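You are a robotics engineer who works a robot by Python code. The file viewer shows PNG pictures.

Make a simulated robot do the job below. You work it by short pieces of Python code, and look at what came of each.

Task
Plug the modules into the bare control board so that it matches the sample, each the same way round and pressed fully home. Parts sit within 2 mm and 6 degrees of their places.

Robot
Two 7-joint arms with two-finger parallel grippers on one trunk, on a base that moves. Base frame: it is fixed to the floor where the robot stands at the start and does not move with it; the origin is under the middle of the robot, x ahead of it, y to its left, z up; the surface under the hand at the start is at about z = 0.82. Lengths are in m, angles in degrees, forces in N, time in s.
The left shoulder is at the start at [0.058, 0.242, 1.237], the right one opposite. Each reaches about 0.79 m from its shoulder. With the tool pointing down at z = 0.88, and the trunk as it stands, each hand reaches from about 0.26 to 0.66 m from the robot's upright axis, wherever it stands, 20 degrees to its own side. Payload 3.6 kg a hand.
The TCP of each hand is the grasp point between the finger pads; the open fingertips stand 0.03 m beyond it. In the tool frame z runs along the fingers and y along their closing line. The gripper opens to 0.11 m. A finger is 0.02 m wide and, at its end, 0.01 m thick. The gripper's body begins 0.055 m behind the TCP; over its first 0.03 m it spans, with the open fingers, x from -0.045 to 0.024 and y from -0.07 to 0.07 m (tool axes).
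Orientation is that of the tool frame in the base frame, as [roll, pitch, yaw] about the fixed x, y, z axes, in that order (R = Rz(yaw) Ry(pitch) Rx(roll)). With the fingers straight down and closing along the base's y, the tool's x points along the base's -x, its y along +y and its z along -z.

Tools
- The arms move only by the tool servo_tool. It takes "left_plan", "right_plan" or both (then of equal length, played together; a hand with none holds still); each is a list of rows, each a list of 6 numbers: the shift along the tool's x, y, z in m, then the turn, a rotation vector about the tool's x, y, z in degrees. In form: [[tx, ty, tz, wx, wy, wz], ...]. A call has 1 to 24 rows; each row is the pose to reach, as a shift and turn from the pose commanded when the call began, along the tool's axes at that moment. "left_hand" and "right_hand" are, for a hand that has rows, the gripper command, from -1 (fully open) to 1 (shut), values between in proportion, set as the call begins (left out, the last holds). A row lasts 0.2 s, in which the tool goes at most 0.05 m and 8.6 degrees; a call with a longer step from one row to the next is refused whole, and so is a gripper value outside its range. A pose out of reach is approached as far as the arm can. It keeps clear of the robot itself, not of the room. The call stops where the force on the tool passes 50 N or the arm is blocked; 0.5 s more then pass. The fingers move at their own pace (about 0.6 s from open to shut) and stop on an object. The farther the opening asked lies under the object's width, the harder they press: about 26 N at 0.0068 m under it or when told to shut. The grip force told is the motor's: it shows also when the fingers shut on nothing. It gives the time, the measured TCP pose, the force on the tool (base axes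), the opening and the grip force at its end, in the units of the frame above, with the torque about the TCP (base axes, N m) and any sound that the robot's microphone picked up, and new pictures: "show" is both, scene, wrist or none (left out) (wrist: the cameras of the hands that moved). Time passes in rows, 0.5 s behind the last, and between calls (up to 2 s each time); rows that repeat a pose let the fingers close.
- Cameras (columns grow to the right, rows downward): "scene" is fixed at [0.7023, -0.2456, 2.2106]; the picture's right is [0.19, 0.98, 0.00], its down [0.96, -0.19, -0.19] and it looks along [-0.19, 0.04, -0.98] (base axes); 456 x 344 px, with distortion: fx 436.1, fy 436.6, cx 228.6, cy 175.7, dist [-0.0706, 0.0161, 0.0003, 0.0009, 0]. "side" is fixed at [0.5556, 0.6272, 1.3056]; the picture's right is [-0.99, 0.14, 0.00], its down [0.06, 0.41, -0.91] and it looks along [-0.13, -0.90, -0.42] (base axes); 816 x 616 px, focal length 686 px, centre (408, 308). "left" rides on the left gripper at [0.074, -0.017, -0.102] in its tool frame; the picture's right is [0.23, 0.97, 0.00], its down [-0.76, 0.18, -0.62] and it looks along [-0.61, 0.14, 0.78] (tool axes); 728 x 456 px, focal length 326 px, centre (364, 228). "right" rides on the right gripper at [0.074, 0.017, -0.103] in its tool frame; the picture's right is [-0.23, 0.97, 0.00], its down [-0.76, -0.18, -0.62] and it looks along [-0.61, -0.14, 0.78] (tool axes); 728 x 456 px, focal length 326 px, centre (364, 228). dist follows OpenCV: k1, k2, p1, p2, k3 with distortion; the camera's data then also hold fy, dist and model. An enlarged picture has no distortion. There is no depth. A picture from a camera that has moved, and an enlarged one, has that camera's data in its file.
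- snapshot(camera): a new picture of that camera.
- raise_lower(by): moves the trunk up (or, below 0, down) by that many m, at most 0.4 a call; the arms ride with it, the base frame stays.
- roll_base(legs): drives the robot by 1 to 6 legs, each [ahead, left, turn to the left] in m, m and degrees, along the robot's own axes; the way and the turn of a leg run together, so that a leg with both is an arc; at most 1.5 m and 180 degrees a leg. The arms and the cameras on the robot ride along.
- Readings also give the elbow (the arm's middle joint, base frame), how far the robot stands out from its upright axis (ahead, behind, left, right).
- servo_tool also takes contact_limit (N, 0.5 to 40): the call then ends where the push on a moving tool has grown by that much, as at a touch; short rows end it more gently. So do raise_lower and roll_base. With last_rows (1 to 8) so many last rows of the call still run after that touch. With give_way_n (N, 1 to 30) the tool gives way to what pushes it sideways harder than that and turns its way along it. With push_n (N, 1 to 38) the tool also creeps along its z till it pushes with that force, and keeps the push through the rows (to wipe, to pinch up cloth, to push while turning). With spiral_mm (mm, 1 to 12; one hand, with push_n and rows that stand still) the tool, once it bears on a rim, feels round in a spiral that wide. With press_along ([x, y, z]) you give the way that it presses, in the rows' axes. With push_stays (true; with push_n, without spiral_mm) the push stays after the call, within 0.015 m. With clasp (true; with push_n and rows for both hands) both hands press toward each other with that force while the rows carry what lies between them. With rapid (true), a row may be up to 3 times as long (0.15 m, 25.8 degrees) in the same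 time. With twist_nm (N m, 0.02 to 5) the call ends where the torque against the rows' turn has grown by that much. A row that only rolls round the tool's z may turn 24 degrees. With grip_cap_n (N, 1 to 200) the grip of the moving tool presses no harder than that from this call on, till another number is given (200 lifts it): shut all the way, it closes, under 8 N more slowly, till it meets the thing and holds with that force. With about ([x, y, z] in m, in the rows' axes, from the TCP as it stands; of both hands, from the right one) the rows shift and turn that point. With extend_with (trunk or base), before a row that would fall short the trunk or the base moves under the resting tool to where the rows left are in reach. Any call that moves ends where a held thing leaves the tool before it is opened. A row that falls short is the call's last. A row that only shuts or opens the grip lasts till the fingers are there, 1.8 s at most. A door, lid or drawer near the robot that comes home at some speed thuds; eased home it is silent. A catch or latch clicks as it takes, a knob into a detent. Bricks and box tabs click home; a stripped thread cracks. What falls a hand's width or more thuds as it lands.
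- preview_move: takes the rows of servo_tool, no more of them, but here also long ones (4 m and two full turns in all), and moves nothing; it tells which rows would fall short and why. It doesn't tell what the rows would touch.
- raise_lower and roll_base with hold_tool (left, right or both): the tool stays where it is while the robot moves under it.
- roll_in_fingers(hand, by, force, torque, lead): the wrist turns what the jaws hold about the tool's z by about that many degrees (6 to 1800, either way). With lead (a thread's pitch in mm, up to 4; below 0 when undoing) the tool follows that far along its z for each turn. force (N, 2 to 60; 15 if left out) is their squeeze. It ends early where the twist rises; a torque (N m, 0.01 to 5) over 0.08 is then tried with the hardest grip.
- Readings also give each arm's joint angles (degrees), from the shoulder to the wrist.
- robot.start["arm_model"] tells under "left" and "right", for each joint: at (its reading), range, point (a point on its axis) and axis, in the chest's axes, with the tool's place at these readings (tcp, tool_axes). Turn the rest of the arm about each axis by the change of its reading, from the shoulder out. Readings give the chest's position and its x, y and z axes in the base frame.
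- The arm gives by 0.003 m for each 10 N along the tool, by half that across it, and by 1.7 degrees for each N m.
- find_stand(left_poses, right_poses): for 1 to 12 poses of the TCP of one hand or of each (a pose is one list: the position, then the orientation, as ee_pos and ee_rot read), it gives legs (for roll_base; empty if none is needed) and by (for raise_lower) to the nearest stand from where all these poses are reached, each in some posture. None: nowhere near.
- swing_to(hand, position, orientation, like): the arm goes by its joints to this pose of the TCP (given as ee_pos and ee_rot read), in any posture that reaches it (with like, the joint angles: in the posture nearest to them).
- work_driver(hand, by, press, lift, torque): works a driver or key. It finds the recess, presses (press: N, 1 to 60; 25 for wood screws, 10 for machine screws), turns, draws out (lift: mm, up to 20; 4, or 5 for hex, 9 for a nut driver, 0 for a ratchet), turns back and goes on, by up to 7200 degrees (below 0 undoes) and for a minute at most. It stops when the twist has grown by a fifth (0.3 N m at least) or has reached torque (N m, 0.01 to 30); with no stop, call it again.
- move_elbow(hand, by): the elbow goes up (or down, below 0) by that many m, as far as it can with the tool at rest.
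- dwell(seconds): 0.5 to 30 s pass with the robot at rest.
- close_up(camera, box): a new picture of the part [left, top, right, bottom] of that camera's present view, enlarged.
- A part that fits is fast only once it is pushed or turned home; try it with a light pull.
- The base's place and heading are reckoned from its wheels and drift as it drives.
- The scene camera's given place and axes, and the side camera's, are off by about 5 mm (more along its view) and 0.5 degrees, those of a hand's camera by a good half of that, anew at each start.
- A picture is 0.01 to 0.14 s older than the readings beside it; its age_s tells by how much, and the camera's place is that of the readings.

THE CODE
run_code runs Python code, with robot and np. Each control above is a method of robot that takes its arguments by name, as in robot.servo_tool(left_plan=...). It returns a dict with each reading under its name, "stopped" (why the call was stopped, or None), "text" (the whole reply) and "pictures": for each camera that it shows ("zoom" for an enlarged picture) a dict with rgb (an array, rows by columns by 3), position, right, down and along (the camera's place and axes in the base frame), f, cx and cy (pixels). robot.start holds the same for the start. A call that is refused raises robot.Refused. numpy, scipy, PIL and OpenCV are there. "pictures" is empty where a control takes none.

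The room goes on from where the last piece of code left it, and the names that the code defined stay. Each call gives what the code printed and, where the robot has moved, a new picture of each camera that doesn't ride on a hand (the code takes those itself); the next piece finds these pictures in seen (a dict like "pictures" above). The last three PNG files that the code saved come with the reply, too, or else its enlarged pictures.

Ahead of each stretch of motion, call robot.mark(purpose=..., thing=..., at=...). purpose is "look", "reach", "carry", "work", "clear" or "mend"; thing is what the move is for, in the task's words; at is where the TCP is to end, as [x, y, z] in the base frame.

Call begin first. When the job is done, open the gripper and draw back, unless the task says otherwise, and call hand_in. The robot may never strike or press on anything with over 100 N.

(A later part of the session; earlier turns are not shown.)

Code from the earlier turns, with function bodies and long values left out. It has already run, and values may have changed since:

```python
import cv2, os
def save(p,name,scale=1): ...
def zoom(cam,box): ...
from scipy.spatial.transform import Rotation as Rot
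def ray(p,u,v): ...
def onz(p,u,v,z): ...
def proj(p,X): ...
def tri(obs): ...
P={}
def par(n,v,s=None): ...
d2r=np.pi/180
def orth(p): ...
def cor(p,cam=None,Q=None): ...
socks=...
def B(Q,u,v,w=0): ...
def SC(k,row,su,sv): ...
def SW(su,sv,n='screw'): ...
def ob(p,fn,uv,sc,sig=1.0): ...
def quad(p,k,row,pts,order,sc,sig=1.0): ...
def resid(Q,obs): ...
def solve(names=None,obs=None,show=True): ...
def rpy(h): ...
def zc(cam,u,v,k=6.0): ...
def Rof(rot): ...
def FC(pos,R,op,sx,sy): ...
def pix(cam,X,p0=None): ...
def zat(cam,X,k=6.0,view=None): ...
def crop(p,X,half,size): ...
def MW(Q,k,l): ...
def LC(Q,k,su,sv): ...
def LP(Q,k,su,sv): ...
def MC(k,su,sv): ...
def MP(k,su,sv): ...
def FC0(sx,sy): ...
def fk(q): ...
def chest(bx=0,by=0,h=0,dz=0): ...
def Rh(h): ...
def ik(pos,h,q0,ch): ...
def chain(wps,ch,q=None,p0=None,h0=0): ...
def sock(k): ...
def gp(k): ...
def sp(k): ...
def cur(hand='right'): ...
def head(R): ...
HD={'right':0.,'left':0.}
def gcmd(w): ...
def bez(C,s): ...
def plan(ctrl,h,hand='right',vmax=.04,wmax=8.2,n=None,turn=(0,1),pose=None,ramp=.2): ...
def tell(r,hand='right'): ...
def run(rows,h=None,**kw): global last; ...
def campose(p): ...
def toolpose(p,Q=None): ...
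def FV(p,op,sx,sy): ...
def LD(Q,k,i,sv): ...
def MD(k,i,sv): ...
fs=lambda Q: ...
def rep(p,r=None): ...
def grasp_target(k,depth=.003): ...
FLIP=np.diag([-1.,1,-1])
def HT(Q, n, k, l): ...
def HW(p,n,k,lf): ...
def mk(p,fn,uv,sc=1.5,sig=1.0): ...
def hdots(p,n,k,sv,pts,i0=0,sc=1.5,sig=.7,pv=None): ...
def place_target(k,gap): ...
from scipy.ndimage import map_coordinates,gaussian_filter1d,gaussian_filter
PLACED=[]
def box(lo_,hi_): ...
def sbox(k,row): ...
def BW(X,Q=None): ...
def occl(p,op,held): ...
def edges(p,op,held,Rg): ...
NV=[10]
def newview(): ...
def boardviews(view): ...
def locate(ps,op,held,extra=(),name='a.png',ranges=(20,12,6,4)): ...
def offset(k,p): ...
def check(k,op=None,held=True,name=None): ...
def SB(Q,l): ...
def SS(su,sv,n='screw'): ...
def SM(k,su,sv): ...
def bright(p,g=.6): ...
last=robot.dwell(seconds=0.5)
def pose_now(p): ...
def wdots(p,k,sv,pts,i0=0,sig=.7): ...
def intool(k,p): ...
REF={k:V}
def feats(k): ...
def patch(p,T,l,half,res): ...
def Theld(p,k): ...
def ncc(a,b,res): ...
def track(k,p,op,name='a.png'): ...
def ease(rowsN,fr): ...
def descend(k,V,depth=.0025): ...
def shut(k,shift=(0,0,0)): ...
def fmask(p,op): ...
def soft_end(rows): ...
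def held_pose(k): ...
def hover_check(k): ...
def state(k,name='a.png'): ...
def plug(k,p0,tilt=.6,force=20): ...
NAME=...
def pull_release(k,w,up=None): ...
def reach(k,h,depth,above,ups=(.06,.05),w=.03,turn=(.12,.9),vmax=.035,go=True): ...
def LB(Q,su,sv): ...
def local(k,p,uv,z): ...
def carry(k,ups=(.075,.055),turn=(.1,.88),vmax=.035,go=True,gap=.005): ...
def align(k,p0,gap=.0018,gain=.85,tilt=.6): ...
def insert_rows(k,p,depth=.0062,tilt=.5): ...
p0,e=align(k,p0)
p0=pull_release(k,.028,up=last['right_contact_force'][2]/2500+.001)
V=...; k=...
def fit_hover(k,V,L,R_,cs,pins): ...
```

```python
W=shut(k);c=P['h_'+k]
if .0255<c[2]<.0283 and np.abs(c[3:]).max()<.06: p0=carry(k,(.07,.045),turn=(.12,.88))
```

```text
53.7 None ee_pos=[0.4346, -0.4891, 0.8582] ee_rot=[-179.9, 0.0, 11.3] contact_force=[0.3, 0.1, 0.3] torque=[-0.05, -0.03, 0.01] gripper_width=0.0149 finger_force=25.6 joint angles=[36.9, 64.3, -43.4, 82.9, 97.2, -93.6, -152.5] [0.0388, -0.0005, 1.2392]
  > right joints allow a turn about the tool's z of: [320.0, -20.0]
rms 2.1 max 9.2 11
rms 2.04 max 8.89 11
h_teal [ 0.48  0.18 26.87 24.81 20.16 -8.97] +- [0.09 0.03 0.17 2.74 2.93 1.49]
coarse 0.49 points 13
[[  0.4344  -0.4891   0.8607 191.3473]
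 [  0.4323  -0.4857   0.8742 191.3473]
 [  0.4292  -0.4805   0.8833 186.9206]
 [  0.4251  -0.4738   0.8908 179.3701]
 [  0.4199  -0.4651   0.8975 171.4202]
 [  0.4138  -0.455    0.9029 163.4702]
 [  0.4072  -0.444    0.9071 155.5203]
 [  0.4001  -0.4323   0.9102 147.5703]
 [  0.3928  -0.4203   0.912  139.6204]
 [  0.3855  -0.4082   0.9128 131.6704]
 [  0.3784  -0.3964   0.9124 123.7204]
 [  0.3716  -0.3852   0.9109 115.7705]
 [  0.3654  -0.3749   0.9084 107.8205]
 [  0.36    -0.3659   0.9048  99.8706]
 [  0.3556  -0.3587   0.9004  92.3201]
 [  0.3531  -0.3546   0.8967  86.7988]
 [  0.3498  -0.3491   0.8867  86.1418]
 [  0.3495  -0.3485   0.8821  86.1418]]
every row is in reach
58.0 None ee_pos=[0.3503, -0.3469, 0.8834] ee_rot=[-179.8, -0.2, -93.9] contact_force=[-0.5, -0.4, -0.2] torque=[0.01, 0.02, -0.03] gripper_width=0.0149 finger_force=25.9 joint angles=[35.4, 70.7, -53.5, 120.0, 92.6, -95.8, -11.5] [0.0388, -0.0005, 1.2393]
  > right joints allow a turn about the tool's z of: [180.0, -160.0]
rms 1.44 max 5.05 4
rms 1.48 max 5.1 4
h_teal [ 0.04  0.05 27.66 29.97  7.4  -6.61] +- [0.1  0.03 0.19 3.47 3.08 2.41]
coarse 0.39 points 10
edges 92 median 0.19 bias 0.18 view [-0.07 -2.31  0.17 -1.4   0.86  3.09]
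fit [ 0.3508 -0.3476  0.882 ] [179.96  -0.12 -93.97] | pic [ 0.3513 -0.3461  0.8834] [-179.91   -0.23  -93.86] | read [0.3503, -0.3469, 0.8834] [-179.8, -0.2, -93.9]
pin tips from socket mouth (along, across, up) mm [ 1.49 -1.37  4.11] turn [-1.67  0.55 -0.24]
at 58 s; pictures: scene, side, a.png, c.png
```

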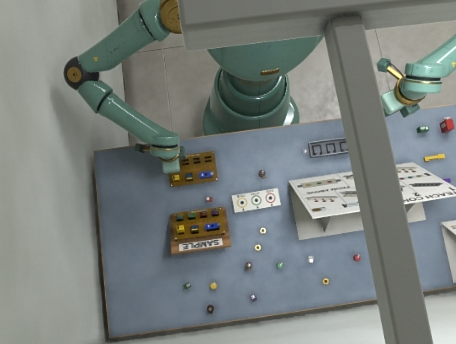

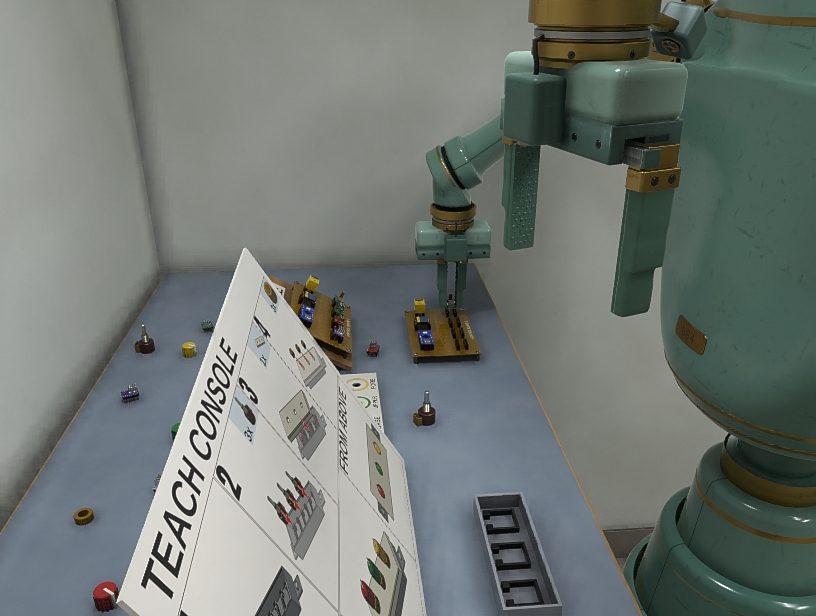

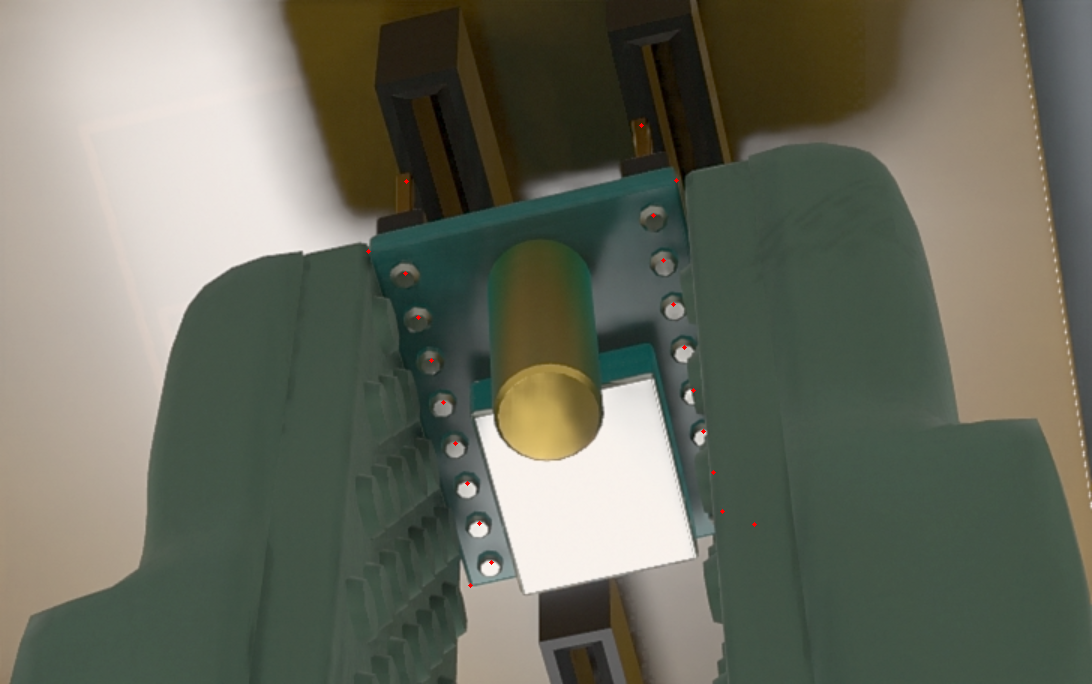

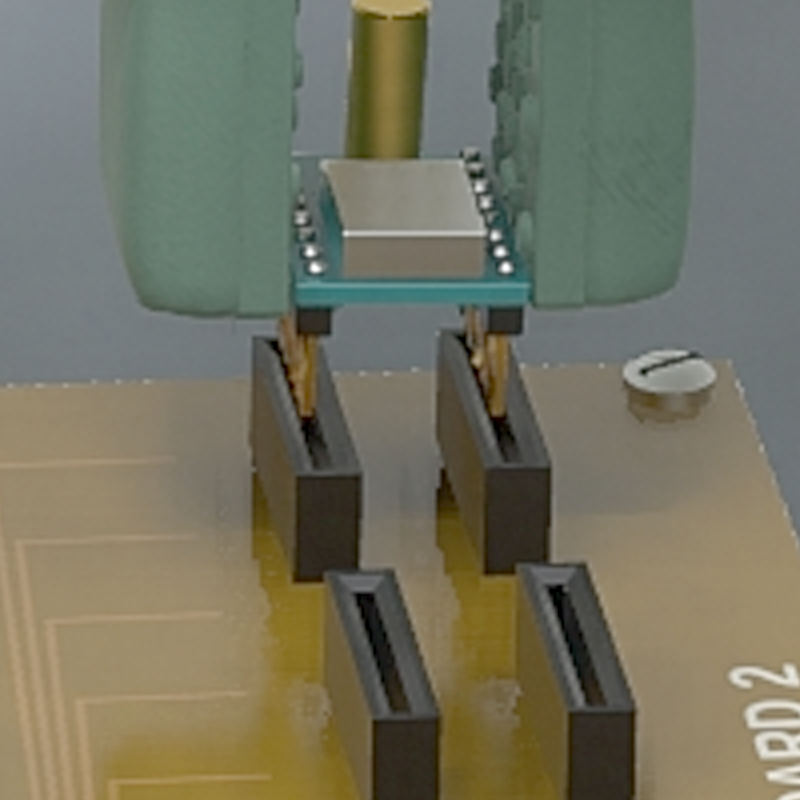

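```python
def refit_held(k,L,R_,pins,spins=None,scor=None):
    V=zc('right',366,172);V['view']=p0['view'];n='h_'+k;C=crop(zat('side',sock(k)),sock(k),100,800)
    o=hdots(V,n,k,-1,L)+hdots(V,n,k,1,R_)+[mk(V,HW(V,n,k,lambda Q,s=s:LP(Q,k,-1,s)),uv,1.5,1.5) for s,uv in zip((-1,1),pins)]
    if spins: o+=[mk(C,HW(V,n,k,lambda Q,s=s:LP(Q,k,1,s)),uv,1,3) for s,uv in zip((-1,1),spins) if uv]
    if scor: o+=[mk(C,HW(V,n,k,lambda Q,s=s:LC(Q,k,1,s)),uv,1,3) for s,uv in zip((-1,1),scor) if uv]
    solve([n],o);offset(k,p0)
refit_held(k,[(404,277),(417,321),(430,364),(442,407),(454,448),(466,488),(478,528),(490,567)],[(652,219),(663,265),(673,309),(683,352)],[(405,178),(641,123)],[(307,417),(498,416)],[(296,283),(530,282)])
def state(k,name='a.png'):
    v=newview();p0,ps=boardviews(v);op=last['right_gripper_width'];V=zc('right',366,172);V['view']=v
    if FREE: track(k,V,op,name)
    elif name:
        im=cv2.resize(bright(V,.7),None,fx=1.5,fy=1.5);T=Theld(V,k)
        for l in feats(k): u=proj(cor(V),T[0]+T[1]@l)[0]*1.5;cv2.circle(im,(int(u[0]),int(u[1])),2,(255,0,0),-1)
        save(im,name)
    locate(ps+[V],op,k,name=None,ranges=(28,20,12,6,4));rep(p0);e=offset(k,p0)
    save(bright(crop(zat('side',sock(k)),sock(k),100,800),.6),'c.png');return p0,e[0]
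FREE=False
p0,e=align(k,p0)
if np.abs(e[:2]).max()<.001: p0=plug(k,p0)
```

```text
rms 0.62 max 1.57 12
h_teal [ 0.   -0.03 27.7  28.99  4.7  -6.54] +- [0.06 0.02 0.1  4.81 5.71 2.23]
pin tips from socket mouth (along, across, up) mm [ 1.55 -1.44  4.06] turn [-1.62  0.4  -0.25]
pin tips from socket mouth (along, across, up) mm [ 1.55 -1.44  4.06] turn [-1.62  0.4  -0.25]
58.7 None ee_pos=[0.3506, -0.3487, 0.881] ee_rot=[179.6, -0.2, -94.1] contact_force=[0.1, -0.6, 1.1] torque=[-0.01, 0.04, -0.02] gripper_width=0.0149 finger_force=25.7 joint angles=[35.4, 70.6, -53.6, 119.5, 93.1, -96.0, -11.9] [0.0388, -0.0005, 1.2392]
  > right joints allow a turn about the tool's z of: [180.0, -160.0]
edges 104 median 0.18 bias 0.14 view [-0.87 -0.94  1.11 -2.81  0.89  3.39]
fit [ 0.3503 -0.3487  0.8804] [179.5    0.01 -94.  ] | pic [ 0.3496 -0.3487  0.8816] [179.62  -0.19 -93.88] | read [0.3506, -0.3487, 0.881] [179.6, -0.2, -94.1]
pin tips from socket mouth (along, across, up) mm [ 0.53 -0.77  2.5 ] turn [-1.16  0.27 -0.28]
pin tips from socket mouth (along, across, up) mm [ 0.53 -0.77  2.5 ] turn [-1.16  0.27 -0.28]
60.4 stopped in row 6 (right hand): the force on the tool changed by as much as was asked; the commanded pose now lies on the row's line, as far along as the tool got ee_pos=[0.3503, -0.3485, 0.8762] ee_rot=[178.6, 0.0, -93.6] contact_force=[-0.2, 0.1, -0.7] torque=[0.01, 0.01, 0.03] gripper_width=0.0149 finger_force=26.3 joint angles=[35.5, 69.9, -53.8, 118.1, 93.9, -96.4, -13.2] [0.0369, 0.0008, 1.2397]
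  > right joints allow a turn about the tool's z of: [180.0, -160.0]
  > stopped in row 6 (right hand): the force on the tool changed by as much as was asked; the commanded pose now lies on the row's line, as far along as the tool got
edges 87 median 0.45 bias 0.23 view [-1.13 -1.36  0.28 -4.17 -4.62 18.33]
fit [ 0.3506 -0.3495  0.8756] [178.11   0.31 -94.28] | pic [ 0.3492 -0.3486  0.8764] [178.49   0.   -93.28] | read [0.3503, -0.3485, 0.8762] [178.6, 0.0, -93.6]
pin tips from socket mouth (along, across, up) mm [-0.07 -0.19 -2.29] turn [ 0.23 -0.05 -0.55]
61.6 None ee_pos=[0.3503, -0.3491, 0.8713] ee_rot=[178.8, 0.0, -93.5] contact_force=[-0.9, 0.9, 17.4] torque=[0.06, 0.07, 0.03] gripper_width=0.0149 finger_force=26.6 joint angles=[34.8, 69.6, -53.9, 117.5, 92.6, -95.2, -13.8] [0.0375, 0.0013, 1.2404]
  > right joints allow a turn about the tool's z of: [180.0, -150.0]
  > heard: snap
edges 65 median 0.21 bias 0.07 view [-1.21 -0.49  2.98 -1.61  1.48  8.87]
fit [ 0.3513 -0.3478  0.8688] [178.41   0.18 -93.75] | pic [ 0.3499 -0.3491  0.8714] [178.76   0.01 -93.4 ] | read [0.3503, -0.3491, 0.8713] [178.8, 0.0, -93.5]
pin tips from socket mouth (along, across, up) mm [ 1.62 -0.96 -9.05] turn [-0.07  0.08 -0.03]
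at 62 s; pictures: scene, side, a.png, c.png
```

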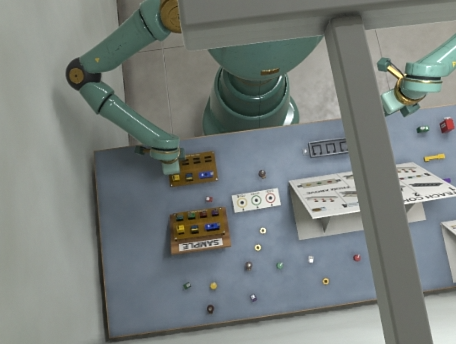

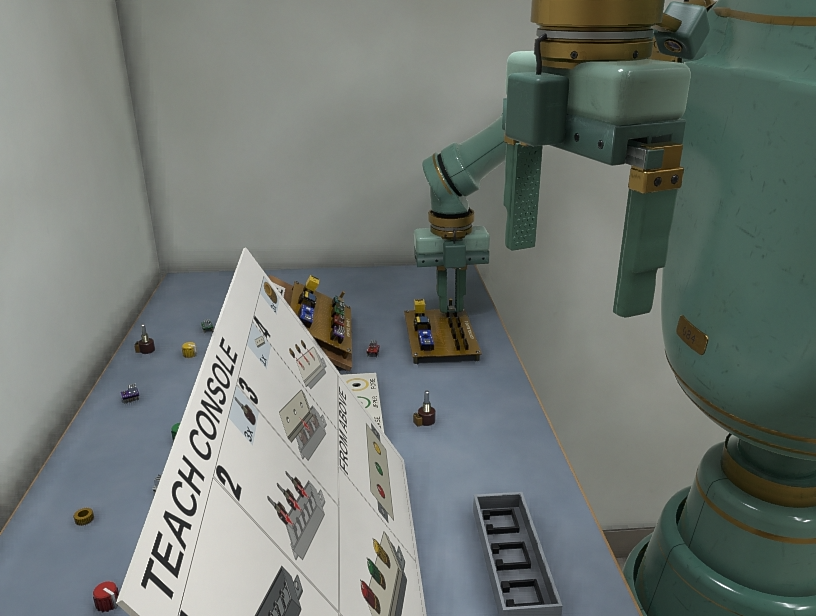

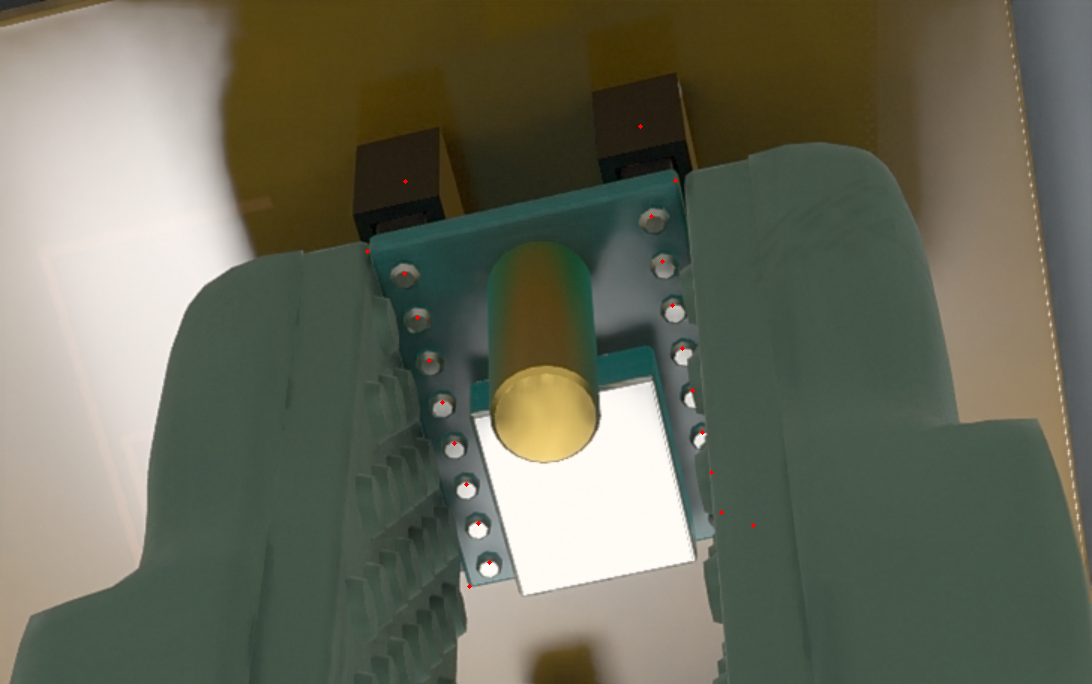

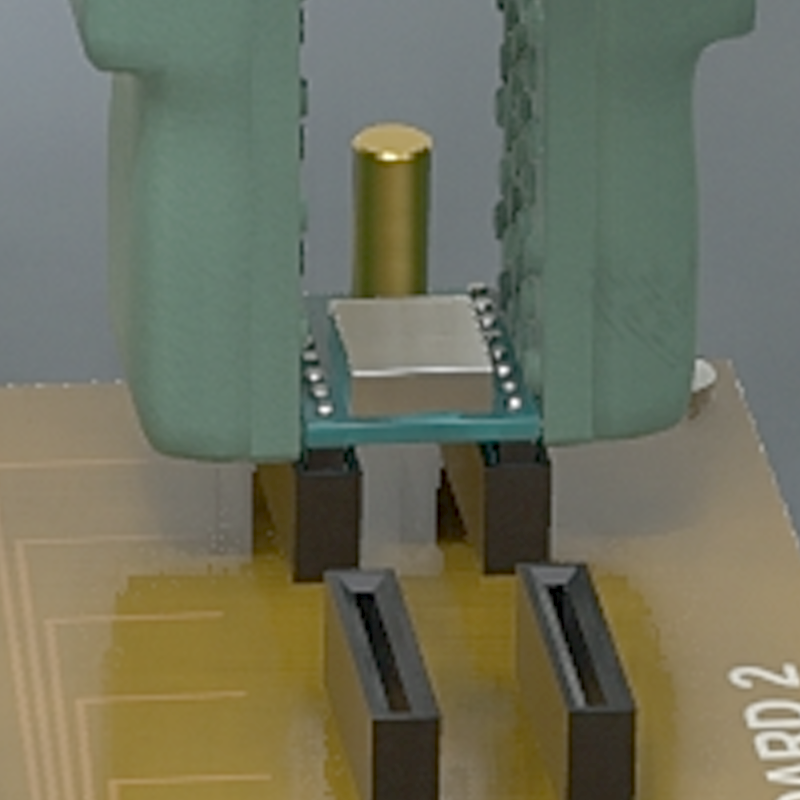

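```python
edges0=edges
def edges(p,op,held,Rg):
    out=list(edges0(p,op,held,Rg));q=cor(p);H,W_=p['I2'].shape;m=occl(p,op,held)
    for kk in socks:
        for row in(-1,1):
            b=BW(sbox(kk,row))
            if ((b-q['position'])@q['along']).min()>.03: cv2.fillConvexPoly(m,cv2.convexHull(np.clip(proj(q,b),-2e4,2e4).astype(np.int32)),1)
    a_,b_,z=P['pcb'];cs=np.array([[-a_,-b_,z],[a_,-b_,z],[a_,b_,z],[-a_,b_,z]]);cl=Rot.from_euler('z',-P['board'][3]).apply(q['position']-P['board'][:3])
    for a,b in zip(cs,np.roll(cs,-1,0)):
        d=(b-a)/np.linalg.norm(b-a);nn=np.array([d[1],-d[0],0]);dz=np.array([0,0,-.0016 if (cl-a)@nn>0 else 0])
        for s in np.arange(.002,np.linalg.norm(b-a)-.001,.003):
            X=a+d*s+dz
            if (BW(X[None])[0]-q['position'])@q['along']<.04: continue
            u,u2,u3=proj(q,BW(np.array([X,X+d*.001,X+nn*.001])));t=(u2-u)/np.linalg.norm(u2-u);n=np.array([-t[1],t[0]]);n*=np.sign(n@(u3-u))
            r=np.arange(-Rg,Rg+.1,.5);G=u+r[:,None,None]*n+np.arange(-6,7)[None,:,None]*t-.5
            if G.min()<1 or G[...,0].max()>W_-2 or G[...,1].max()>H-2 or m[G[...,1].astype(int),G[...,0].astype(int)].any(): continue
            pr=map_coordinates(p['I2'],[G[...,1],G[...,0]],order=1).mean(1);gr=gaussian_filter1d(pr,1.5,order=1);i=gr.argmax()
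            if 2<i<len(r)-3 and gr[i]>1.5: out.append(np.r_[X,u+r[i]*n,n])
    return np.array(out).reshape(-1,7)
def newview():
    NV[0]+=1;n='v%d'%NV[0];par(n,[-.0007,-.0014,0,-.003,.001,.002],[.001,.001,.001,.002,.002,.002]);return n
p0=pull_release(k,.026,up=last['right_contact_force'][2]/2500+.001)
for hh in(252,):
    q=chain([('red',gp('red'),hh)],chest(),q=np.array(last['right_joint angles']),p0=cur()[0],h0=86)
V=reach('red',P['m_red'][2]/d2r,.002,.022,ups=(.06,.05),w=.026,turn=(.15,.92),go=False)
```

```text
62.6 None ee_pos=[0.3505, -0.3491, 0.8715] ee_rot=[178.5, 0.0, -93.5] contact_force=[-1.9, 0.6, -2.4] torque=[0.01, 0.05, 0.03] gripper_width=0.0147 finger_force=25.8 joint angles=[35.0, 69.6, -53.9, 117.6, 93.1, -95.6, -13.7] [0.0383, 0.0003, 1.2396]
  > right joints allow a turn about the tool's z of: [180.0, -150.0]
edges 116 median 0.11 bias 0.05 view [-0.42 -3.28 -0.12 -4.57  1.53  2.88]
fit [ 0.3503 -0.3496  0.8707] [178.51   0.36 -93.44] | pic [ 0.3507 -0.3475  0.8723] [178.62   0.07 -93.36] | read [0.3505, -0.3491, 0.8715] [178.5, 0.0, -93.5]
pin tips from socket mouth (along, across, up) mm [-0.12 -0.11 -7.17] turn [-0.17 -0.1   0.28]
63.2 None ee_pos=[0.35, -0.3504, 0.8722] ee_rot=[178.5, 0.0, -93.5] contact_force=[0.5, -0.1, -0.4] torque=[0.03, 0.0, 0.0] gripper_width=0.0254 finger_force=0.1 joint angles=[35.0, 69.7, -53.9, 117.5, 93.2, -95.6, -13.8] [0.0383, 0.0001, 1.2398]
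  > right joints allow a turn about the tool's z of: [180.0, -150.0]
edges 140 median 0.56 bias 0.15 view [-2.09 -2.78  1.34 -6.78  4.72  7.55]
fit [ 0.3515 -0.3507  0.8709] [178.18   0.49 -93.57] | pic [ 0.3504 -0.3497  0.8732] [178.56   0.01 -93.39] | read [0.35, -0.3504, 0.8722] [178.5, 0.0, -93.5]
pin tips from socket mouth (along, across, up) mm [-1.05 -1.17 -7.95] turn [ 0.15 -0.23  0.15]
red 252 [  46.   37.  -50.   90.   90. -117. -172.] 13.3 [ 0.24 -0.41  1.05]
[[  0.3516  -0.3506   0.8741  86.4274]
 [  0.3536  -0.3492   0.8834  86.4274]
 [  0.3599  -0.3449   0.8942  87.1831]
 [  0.3626  -0.3431   0.8971  92.4172]
 [  0.3665  -0.3404   0.9005  99.1429]
 [  0.3716  -0.3369   0.9041 107.097 ]
 [  0.3774  -0.3329   0.9072 115.1711]
 [  0.3837  -0.3286   0.9099 123.2452]
 [  0.3904  -0.324    0.9121 131.3194]
 [  0.3974  -0.3192   0.9138 139.3935]
 [  0.4046  -0.3143   0.915  147.4676]
 [  0.412   -0.3092   0.9157 155.5418]
 [  0.4195  -0.3041   0.916  163.6159]
 [  0.4269  -0.299    0.9158 171.69  ]
 [  0.4342  -0.294    0.9151 179.7642]
 [  0.4414  -0.2891   0.914  187.8383]
 [  0.4482  -0.2844   0.9125 195.9124]
 [  0.4548  -0.2799   0.9105 203.9866]
 [  0.4608  -0.2757   0.908  212.0607]
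 [  0.4664  -0.2719   0.9051 220.1349]
 [  0.4713  -0.2685   0.9018 228.209 ]
 [  0.4755  -0.2657   0.8982 236.163 ]
 [  0.4785  -0.2636   0.8947 242.8888]
 [  0.4804  -0.2623   0.8919 248.1228]
 [  0.4815  -0.2615   0.8897 251.8612]
 [  0.4838  -0.26     0.8817 252.1392]
 [  0.484   -0.2598   0.8785 252.1392]]
Traceback (most recent call last):
  File "code47", line 26, in <module>
    V=reach('red',P['m_red'][2]/d2r,.002,.022,ups=(.06,.05),w=.026,turn=(.15,.92),go=False)
  File "code38", line 5, in reach
    pv=robot.preview_move(right_plan=rows)['text'];print(pv)
       ~~~~~~~~~~~~~~~~~~^^^^^^^^^^^^^^^^^
Refused: the rows must be a list of 1 to 24 entries
at 63 s; pictures: scene, side, a.png, c.png
```

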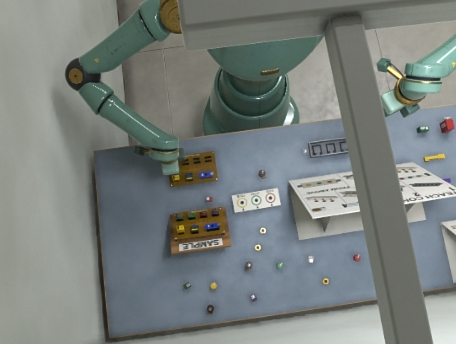

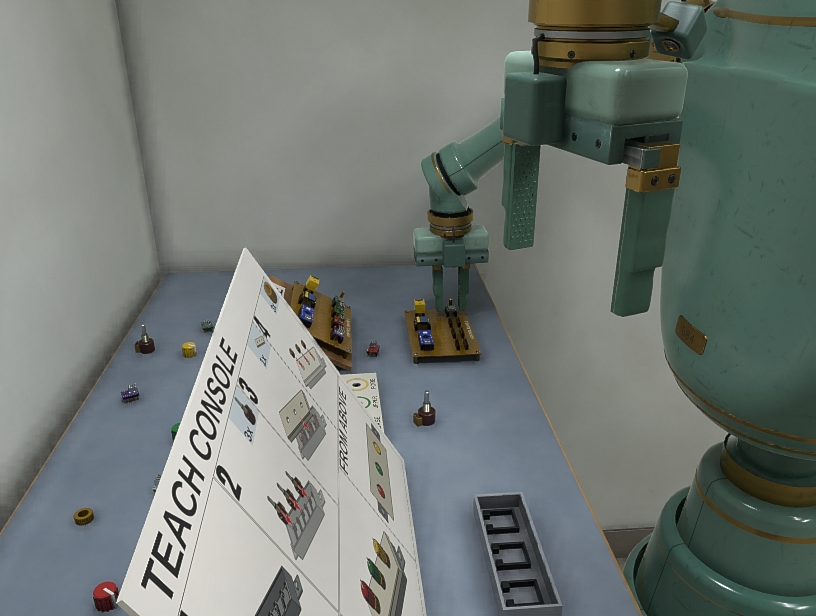

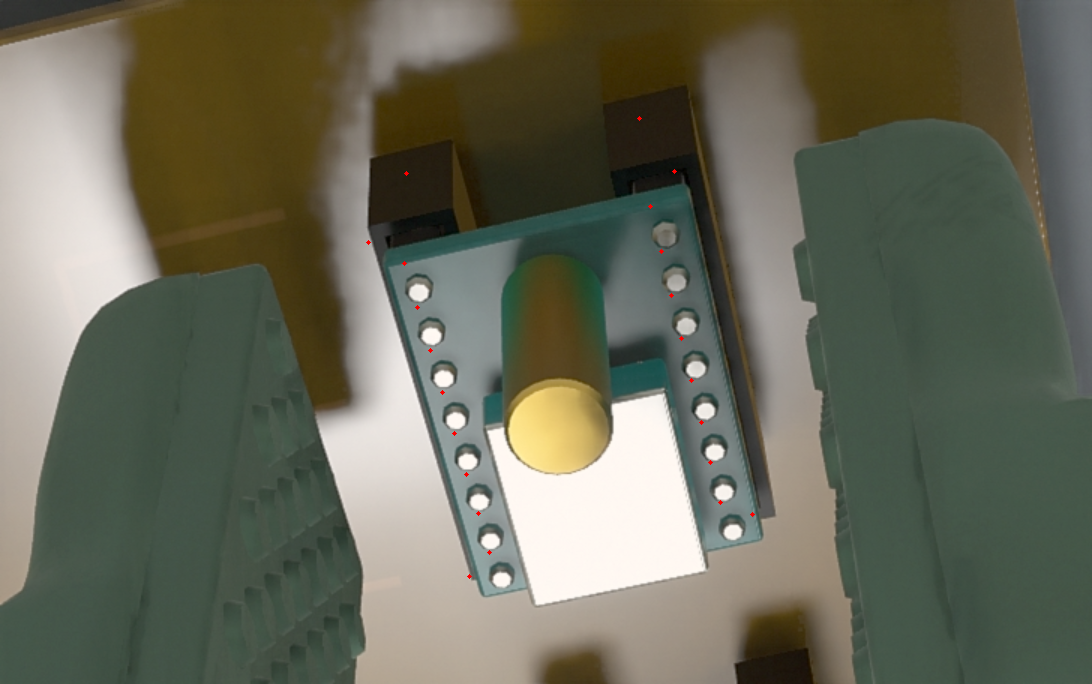

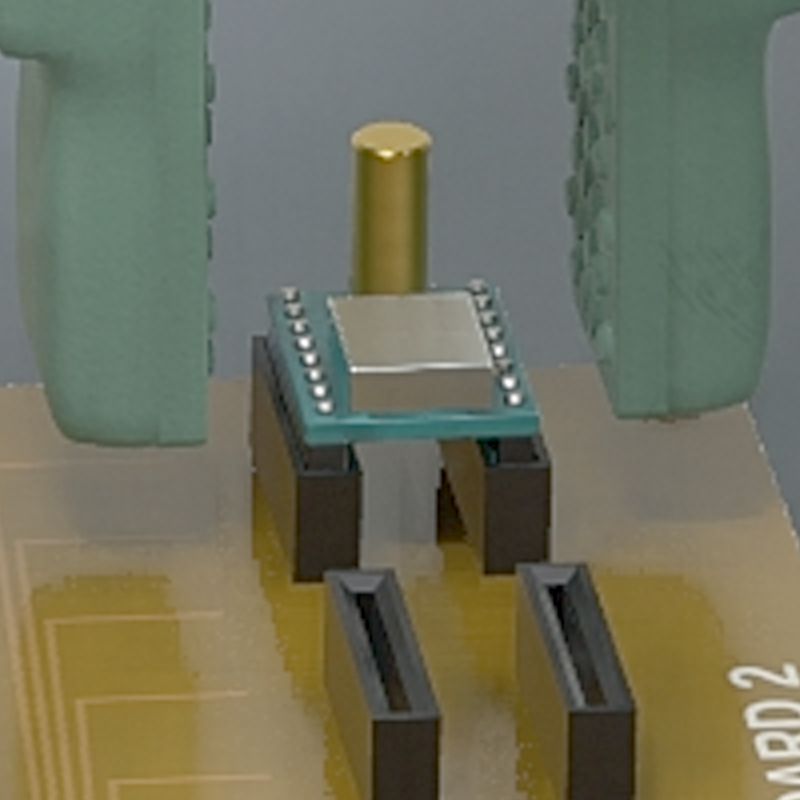

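```python
def mode(end):
    global FLIP,HO
    FLIP,HO=(np.array([[0.,1,0],[1,0,0],[0,0,-1]]),90) if end else (np.diag([-1.,1,-1]),0)
def place_target(k,gap):
    n='h_'+k;c=P[n];h=P['board'][3]/d2r+c[5]/d2r-HO
    return sock(k)+[0,0,gap]-Rh(h)@HT(P,n,k,[0,0,0]),h
def descend(k,V,depth=.0025):
    g=grasp_target(k,depth);h=P['m_'+k][2]/d2r-HO;h+=360*round((HD['right']-h)/360)
    e=plan([g],h,pose=toolpose(V),n=3)[-1];print(np.array(e))
    rows=[[float(x) for x in np.array(e)*[a,a,b,a,a,a]] for a,b in zip([.5,.9,1,1,1],[.25,.62,.86,.96,1])]
    run(rows,h);v=newview();W=zc('right',366,172);W['view']=v
    par('h_'+k,[0,0,.03-depth,0,0,0],[.003,.003,.003,.4*d2r,.4*d2r,2*d2r]);track(k,W,last['right_gripper_width']);return W
mode(True);k='red'
P[p0['view']]=np.array([-.0005,-.0025,.0005,-.004,.0015,.003]);rep(p0)
V=reach(k,P['m_red'][2]/d2r-90,.002,.022,ups=(.075,.045),w=.033,turn=(.2,.92))
```

```text
fit [ 0.3502 -0.3509  0.8716] [178.45   0.27 -93.48] | pic [ 0.3504 -0.3497  0.8732] [178.56   0.01 -93.39] | read [0.35, -0.3504, 0.8722] [178.5, 0.0, -93.5]
[[  0.3505  -0.3507   0.8775  86.5234]
 [  0.3554  -0.3474   0.8942  86.5234]
 [  0.3684  -0.3386   0.9088  89.7987]
 [  0.3801  -0.3306   0.915   97.5996]
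 [  0.3935  -0.3215   0.9188 105.4006]
 [  0.4079  -0.3116   0.9202 113.2016]
 [  0.4228  -0.3015   0.9195 121.0025]
 [  0.4374  -0.2916   0.917  128.8035]
 [  0.4511  -0.2822   0.9127 136.6044]
 [  0.4633  -0.274    0.9068 144.4054]
 [  0.4732  -0.2672   0.8996 152.2063]
 [  0.4796  -0.2628   0.8923 159.1141]
 [  0.4832  -0.2604   0.8843 162.1392]
 [  0.484   -0.2598   0.8785 162.1392]]
every row is in reach
66.5 None ee_pos=[0.4833, -0.2581, 0.8791] ee_rot=[180.0, -0.1, -17.8] contact_force=[0.6, -0.2, 0.0] torque=[-0.06, 0.0, -0.01] gripper_width=0.0326 finger_force=0.2 joint angles=[50.3, 40.2, -53.8, 92.2, 94.8, -114.4, -84.3] [0.0384, 0.0002, 1.2397]
  > right joints allow a turn about the tool's z of: [250.0, -80.0]
at 67 s; pictures: scene, side, a.png
```

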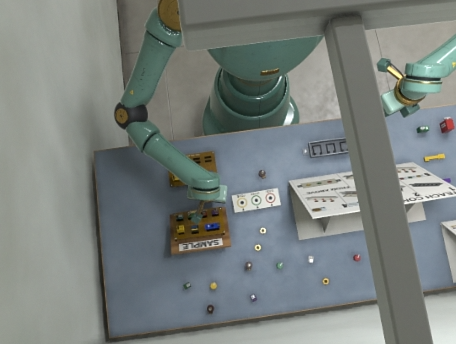

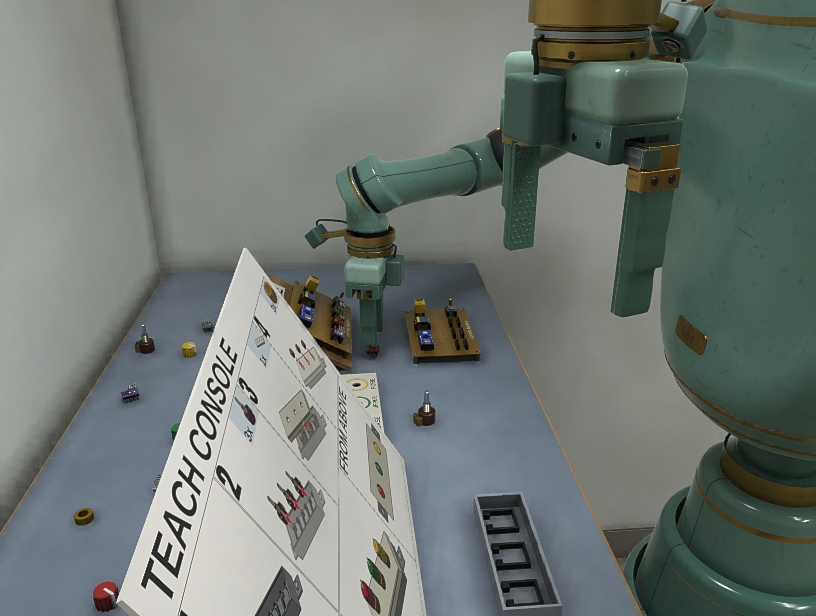

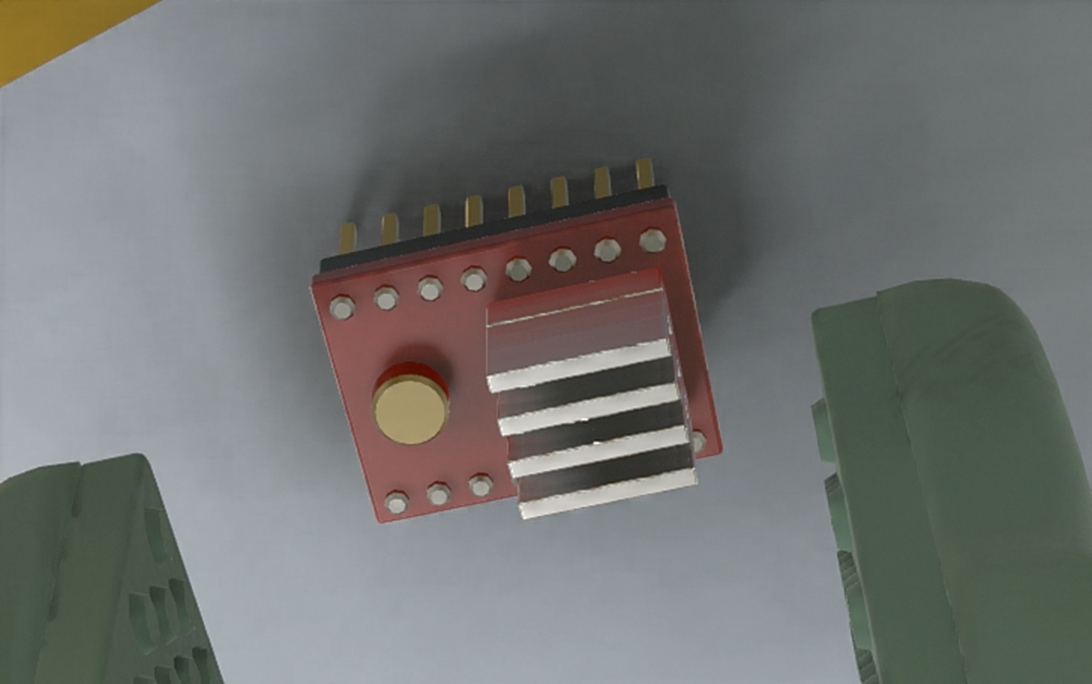

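```python
def fit_hover(k,V,L,R_,cs,pins):
    o=wdots(V,k,-1,L)+wdots(V,k,1,R_)+[mk(V,MC(k,*s),uv) for s,uv in cs.items()]+[mk(V,MP(k,*s),uv,1.5,2) for s,uv in pins.items()]
    par('m_'+k,P['m_'+k],[.0004,.0004,1*d2r]);solve([V['view'],'m_'+k],o);rep(V);intool(k,V);REF[k]=V
fit_hover(k,V,[(397,504),(439,495),(481,487)],[(342,309),(386,300),(430,290),(474,281),(518,271),(563,261),(607,252),(652,242)],{(-1,1):(310,286),(1,1):(677,206),(1,-1):(723,454),(-1,-1):(378,524)},{(-1,1):(349,227),(1,1):(643,163)})
FE={}
FE[k]=[LD(P,k,i,1)-[0,0,.0004] for i in range(8)]+[LD(P,k,i,-1)-[0,0,.0004] for i in range(3)]+[LC(P,k,su,sv) for su in(-1,1) for sv in(-1,1)]+[LP(P,k,su,1) for su in(-1,1)]
def feats(k): return FE[k]
W=descend(k,V,.0023);c=P['h_'+k]
if .0272<c[2]<.0282 and np.abs(c[:2]).max()<.0015: W=shut(k)
```

```text
rms 0.75 max 3.21 12
v48 [ 0.86 -1.39 -0.38 -4.13  1.88  2.17] +- [0.49 0.43 0.38 1.88 1.94 1.96]
m_red [ 484.08 -259.63 4400.26] +- [0.38 0.39 2.81]
fit [ 0.4841 -0.2589  0.8776] [179.92   0.26 -17.79] | pic [ 0.4839 -0.2575  0.8779] [-179.98   -0.01  -17.76] | read [0.4833, -0.2581, 0.8791] [180.0, -0.1, -17.8]
module top in tool mm [ 0.37  0.62 49.17] [0.08 0.26 0.09]
[0.0002 0.0007 0.0215 0.0828 0.2559 0.0935]
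68.0 None ee_pos=[0.4854, -0.2594, 0.8573] ee_rot=[-180.0, -0.5, -17.9] contact_force=[-0.2, 0.8, 0.2] torque=[0.0, 0.04, -0.02] gripper_width=0.0326 finger_force=0.0 joint angles=[47.3, 38.8, -52.2, 90.1, 90.2, -111.7, -87.5] [0.0383, 0.0002, 1.2399]
  > right joints allow a turn about the tool's z of: [260.0, -80.0]
rms 0.8 max 2.6 14
rms 0.71 max 2.68 14
h_red [-0.39 -0.67 28.1   1.74 -4.8   0.63] +- [0.06 0.02 0.12 1.94 2.08 1.06]
coarse 0.62 points 17
68.6 None ee_pos=[0.4853, -0.2592, 0.8573] ee_rot=[-180.0, -0.4, -17.9] contact_force=[-0.8, -0.2, -0.5] torque=[0.03, 0.01, 0.04] gripper_width=0.0199 finger_force=26.0 joint angles=[47.3, 38.8, -52.3, 90.1, 90.2, -111.8, -87.5] [0.0384, 0.0002, 1.2399]
  > right joints allow a turn about the tool's z of: [260.0, -80.0]
rms 0.31 max 0.64 0
rms 0.67 max 2.09 12
h_red [-0.39  0.11 26.86 31.84 -2.25 -0.97] +- [0.09 0.02 0.16 2.27 2.62 1.41]
coarse 0.58 points 13
at 69 s; pictures: scene, side, a.png
```

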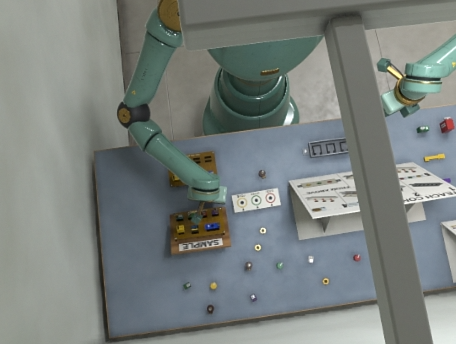

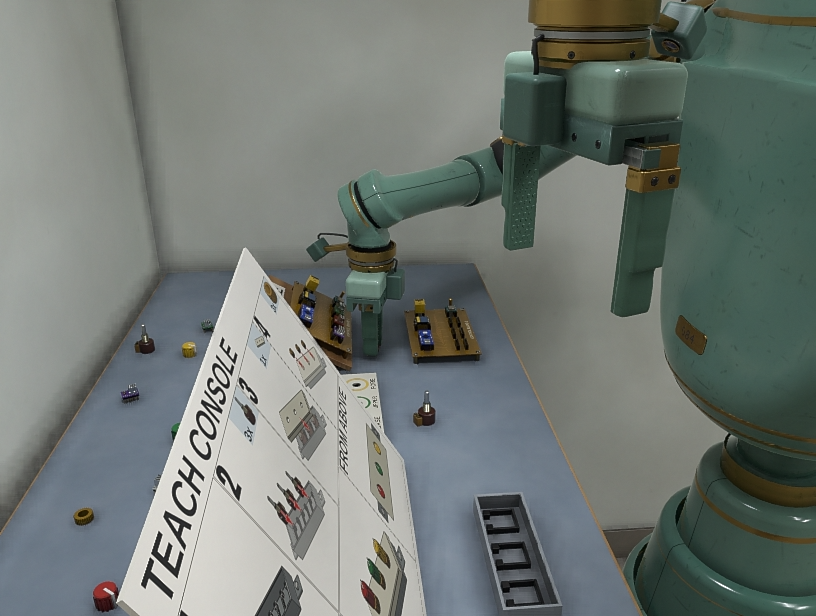

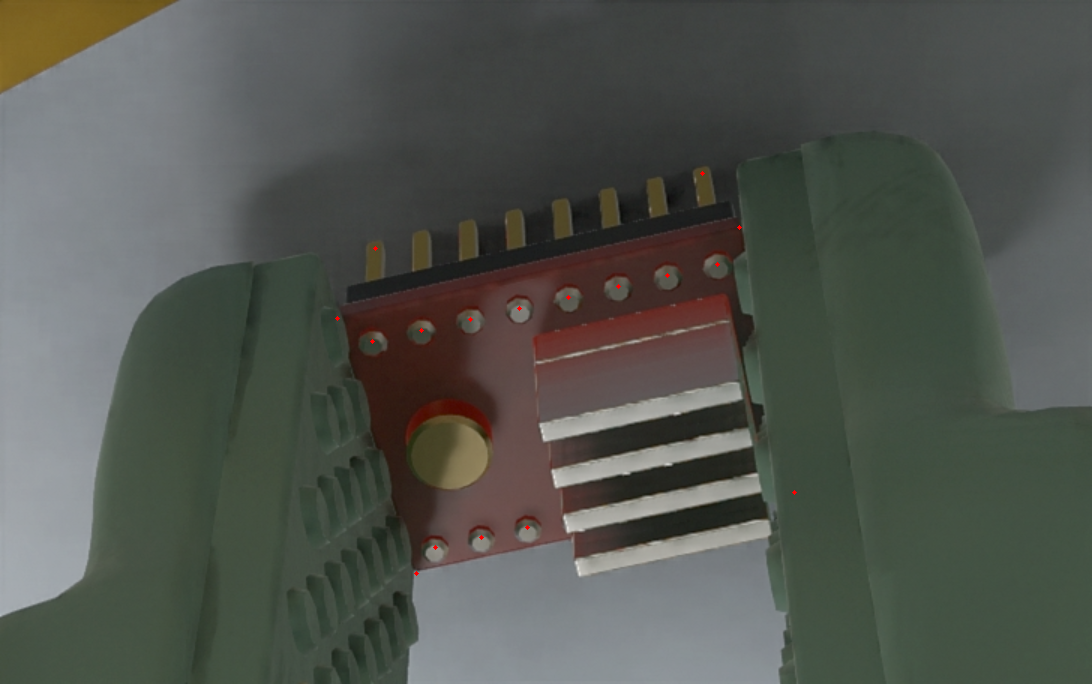

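```python
def carry(k,ups=(.075,.055),turn=(.1,.88),vmax=.035,go=True,gap=.005,**kw):
    g,h=place_target(k,gap);t,R=held_pose(k)
    rows=soft_end(plan([t+[0,0,ups[0]],g+[0,0,ups[1]],g],h,pose=(t,R),vmax=vmax,turn=turn,**kw));print(plan.pts)
    pv=robot.preview_move(right_plan=rows)['text'];print(pv)
    if not go or not pv.startswith('every row'): return None
    robot.mark(purpose='carry',thing=NAME[k],at=[float(v) for v in g-[0,0,.011]])
    run(rows,h);return state(k)[0]
p0=carry(k,(.085,.04),turn=(.04,.94),wmax=8.5,ramp=.1,vmax=.04)
```

```text
[[  0.4838  -0.2597   0.8644 162.296 ]
 [  0.4826  -0.2599   0.8718 157.2476]
 [  0.4798  -0.2602   0.8806 149.2354]
 [  0.4758  -0.2607   0.8884 141.0577]
 [  0.4707  -0.2613   0.8952 132.8799]
 [  0.4647  -0.262    0.9009 124.7022]
 [  0.4579  -0.2628   0.9056 116.5244]
 [  0.4504  -0.2636   0.9094 108.3467]
 [  0.4424  -0.2646   0.9123 100.169 ]
 [  0.4341  -0.2656   0.9143  91.9912]
 [  0.4255  -0.2666   0.9155  83.8135]
 [  0.4167  -0.2676   0.916   75.6357]
 [  0.4081  -0.2686   0.9157  67.458 ]
 [  0.3996  -0.2696   0.9147  59.2803]
 [  0.3914  -0.2706   0.913   51.1025]
 [  0.3836  -0.2715   0.9108  42.9248]
 [  0.3764  -0.2724   0.908   34.747 ]
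 [  0.37    -0.2731   0.9047  26.5693]
 [  0.3644  -0.2738   0.901   18.3916]
 [  0.3598  -0.2743   0.8968  10.2138]
 [  0.3564  -0.2747   0.8923   2.2017]
 [  0.3548  -0.2749   0.8892  -3.1323]
 [  0.3534  -0.2751   0.8821  -3.3996]]
every row is in reach
73.8 None ee_pos=[0.3536, -0.2741, 0.8829] ee_rot=[-179.7, 0.4, 176.5] contact_force=[-0.2, -0.1, 0.8] torque=[-0.01, 0.0, 0.03] gripper_width=0.0199 finger_force=25.6 joint angles=[45.4, 60.9, -64.5, 123.1, 92.1, -103.7, 93.9] [0.0381, 0.0002, 1.2401]
  > right joints allow a turn about the tool's z of: [70.0, -260.0]
edges 475 median 0.2 bias 0.1 view [-0.27 -2.58 -0.27 -4.77  0.19  3.5 ]
fit [ 0.3523 -0.2743  0.8827] [-179.63    0.54  176.56] | pic [ 0.354  -0.2745  0.8838] [-179.56    0.25  176.71] | read [0.3536, -0.2741, 0.8829] [-179.7, 0.4, 176.5]
pin tips from socket mouth (along, across, up) mm [0.49 0.79 5.67] turn [-0.67  2.2  -0.05]
at 74 s; pictures: scene, side, a.png, c.png
```

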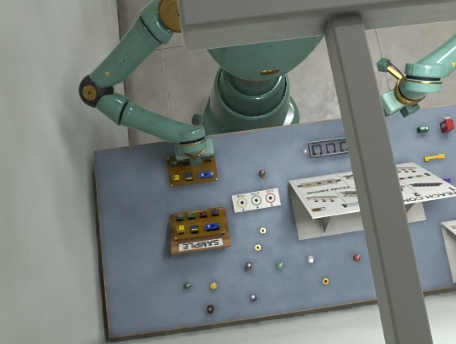

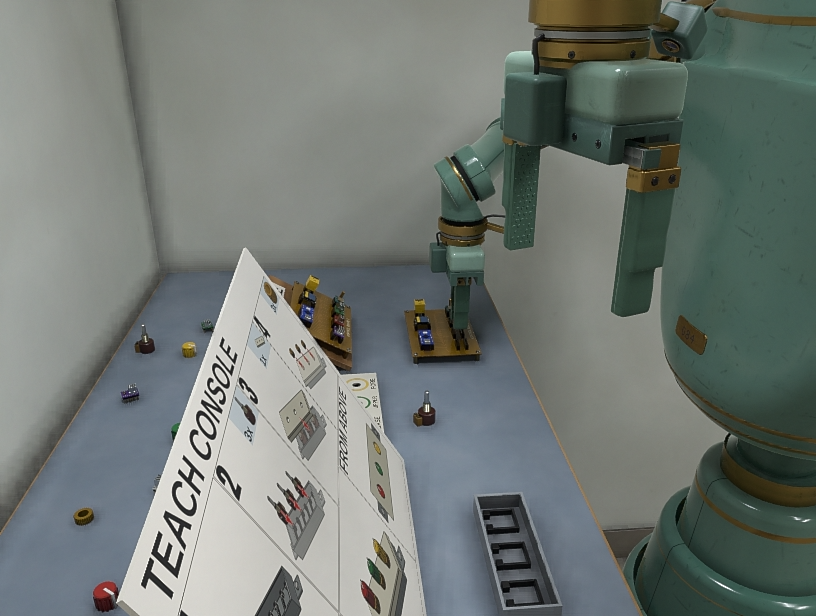

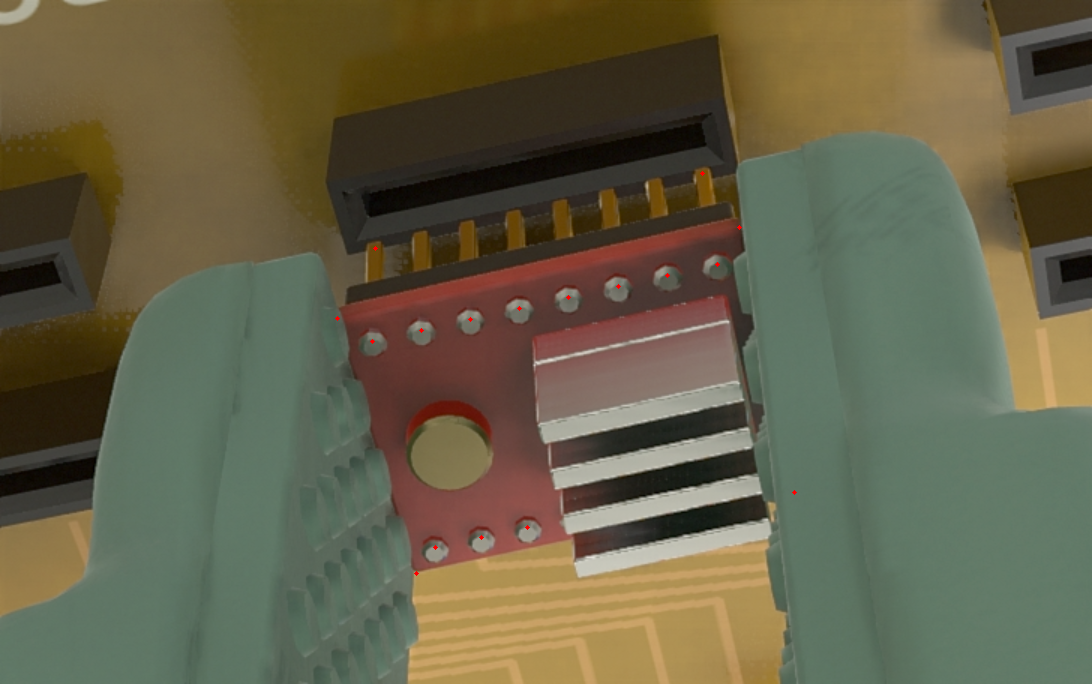

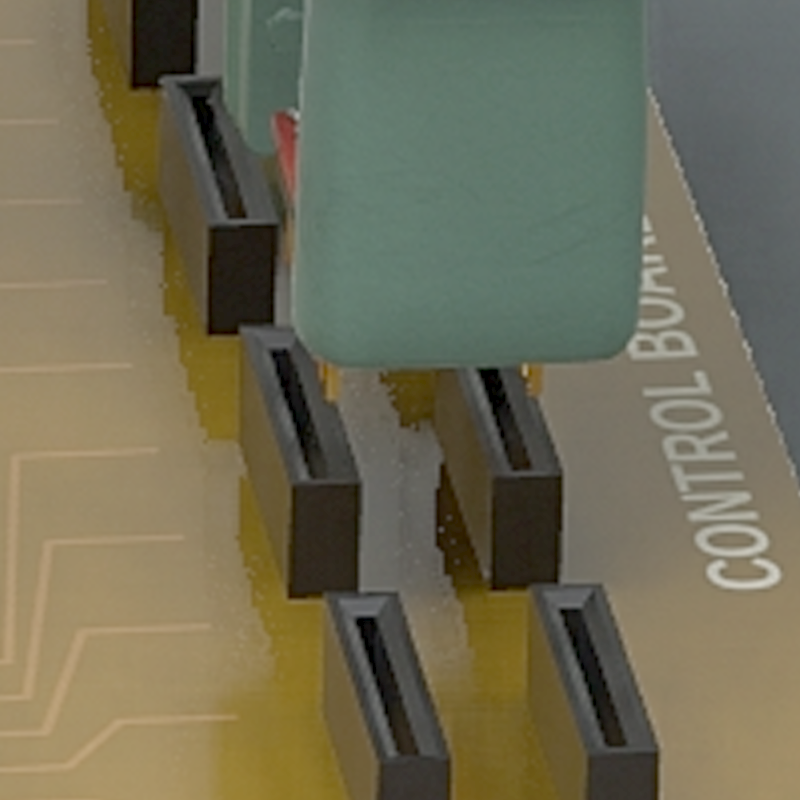

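```python
C=crop(zat('side',sock(k)),sock(k),100,800)
pp=np.array([proj(cor(C),HW(p0,'h_'+k,k,lambda Q:LP(Q,k,1,s))(P))[0] for s in(-1,1)]);print(pp)
if np.abs(pp-[(333,400),(535,395)]).max()<7: p0=plug(k,p0,tilt=.8,force=17)
```

```text
[[335.9575 393.3051]
 [537.8928 387.5662]]
at 74 s; pictures: 462_zoom.png
```

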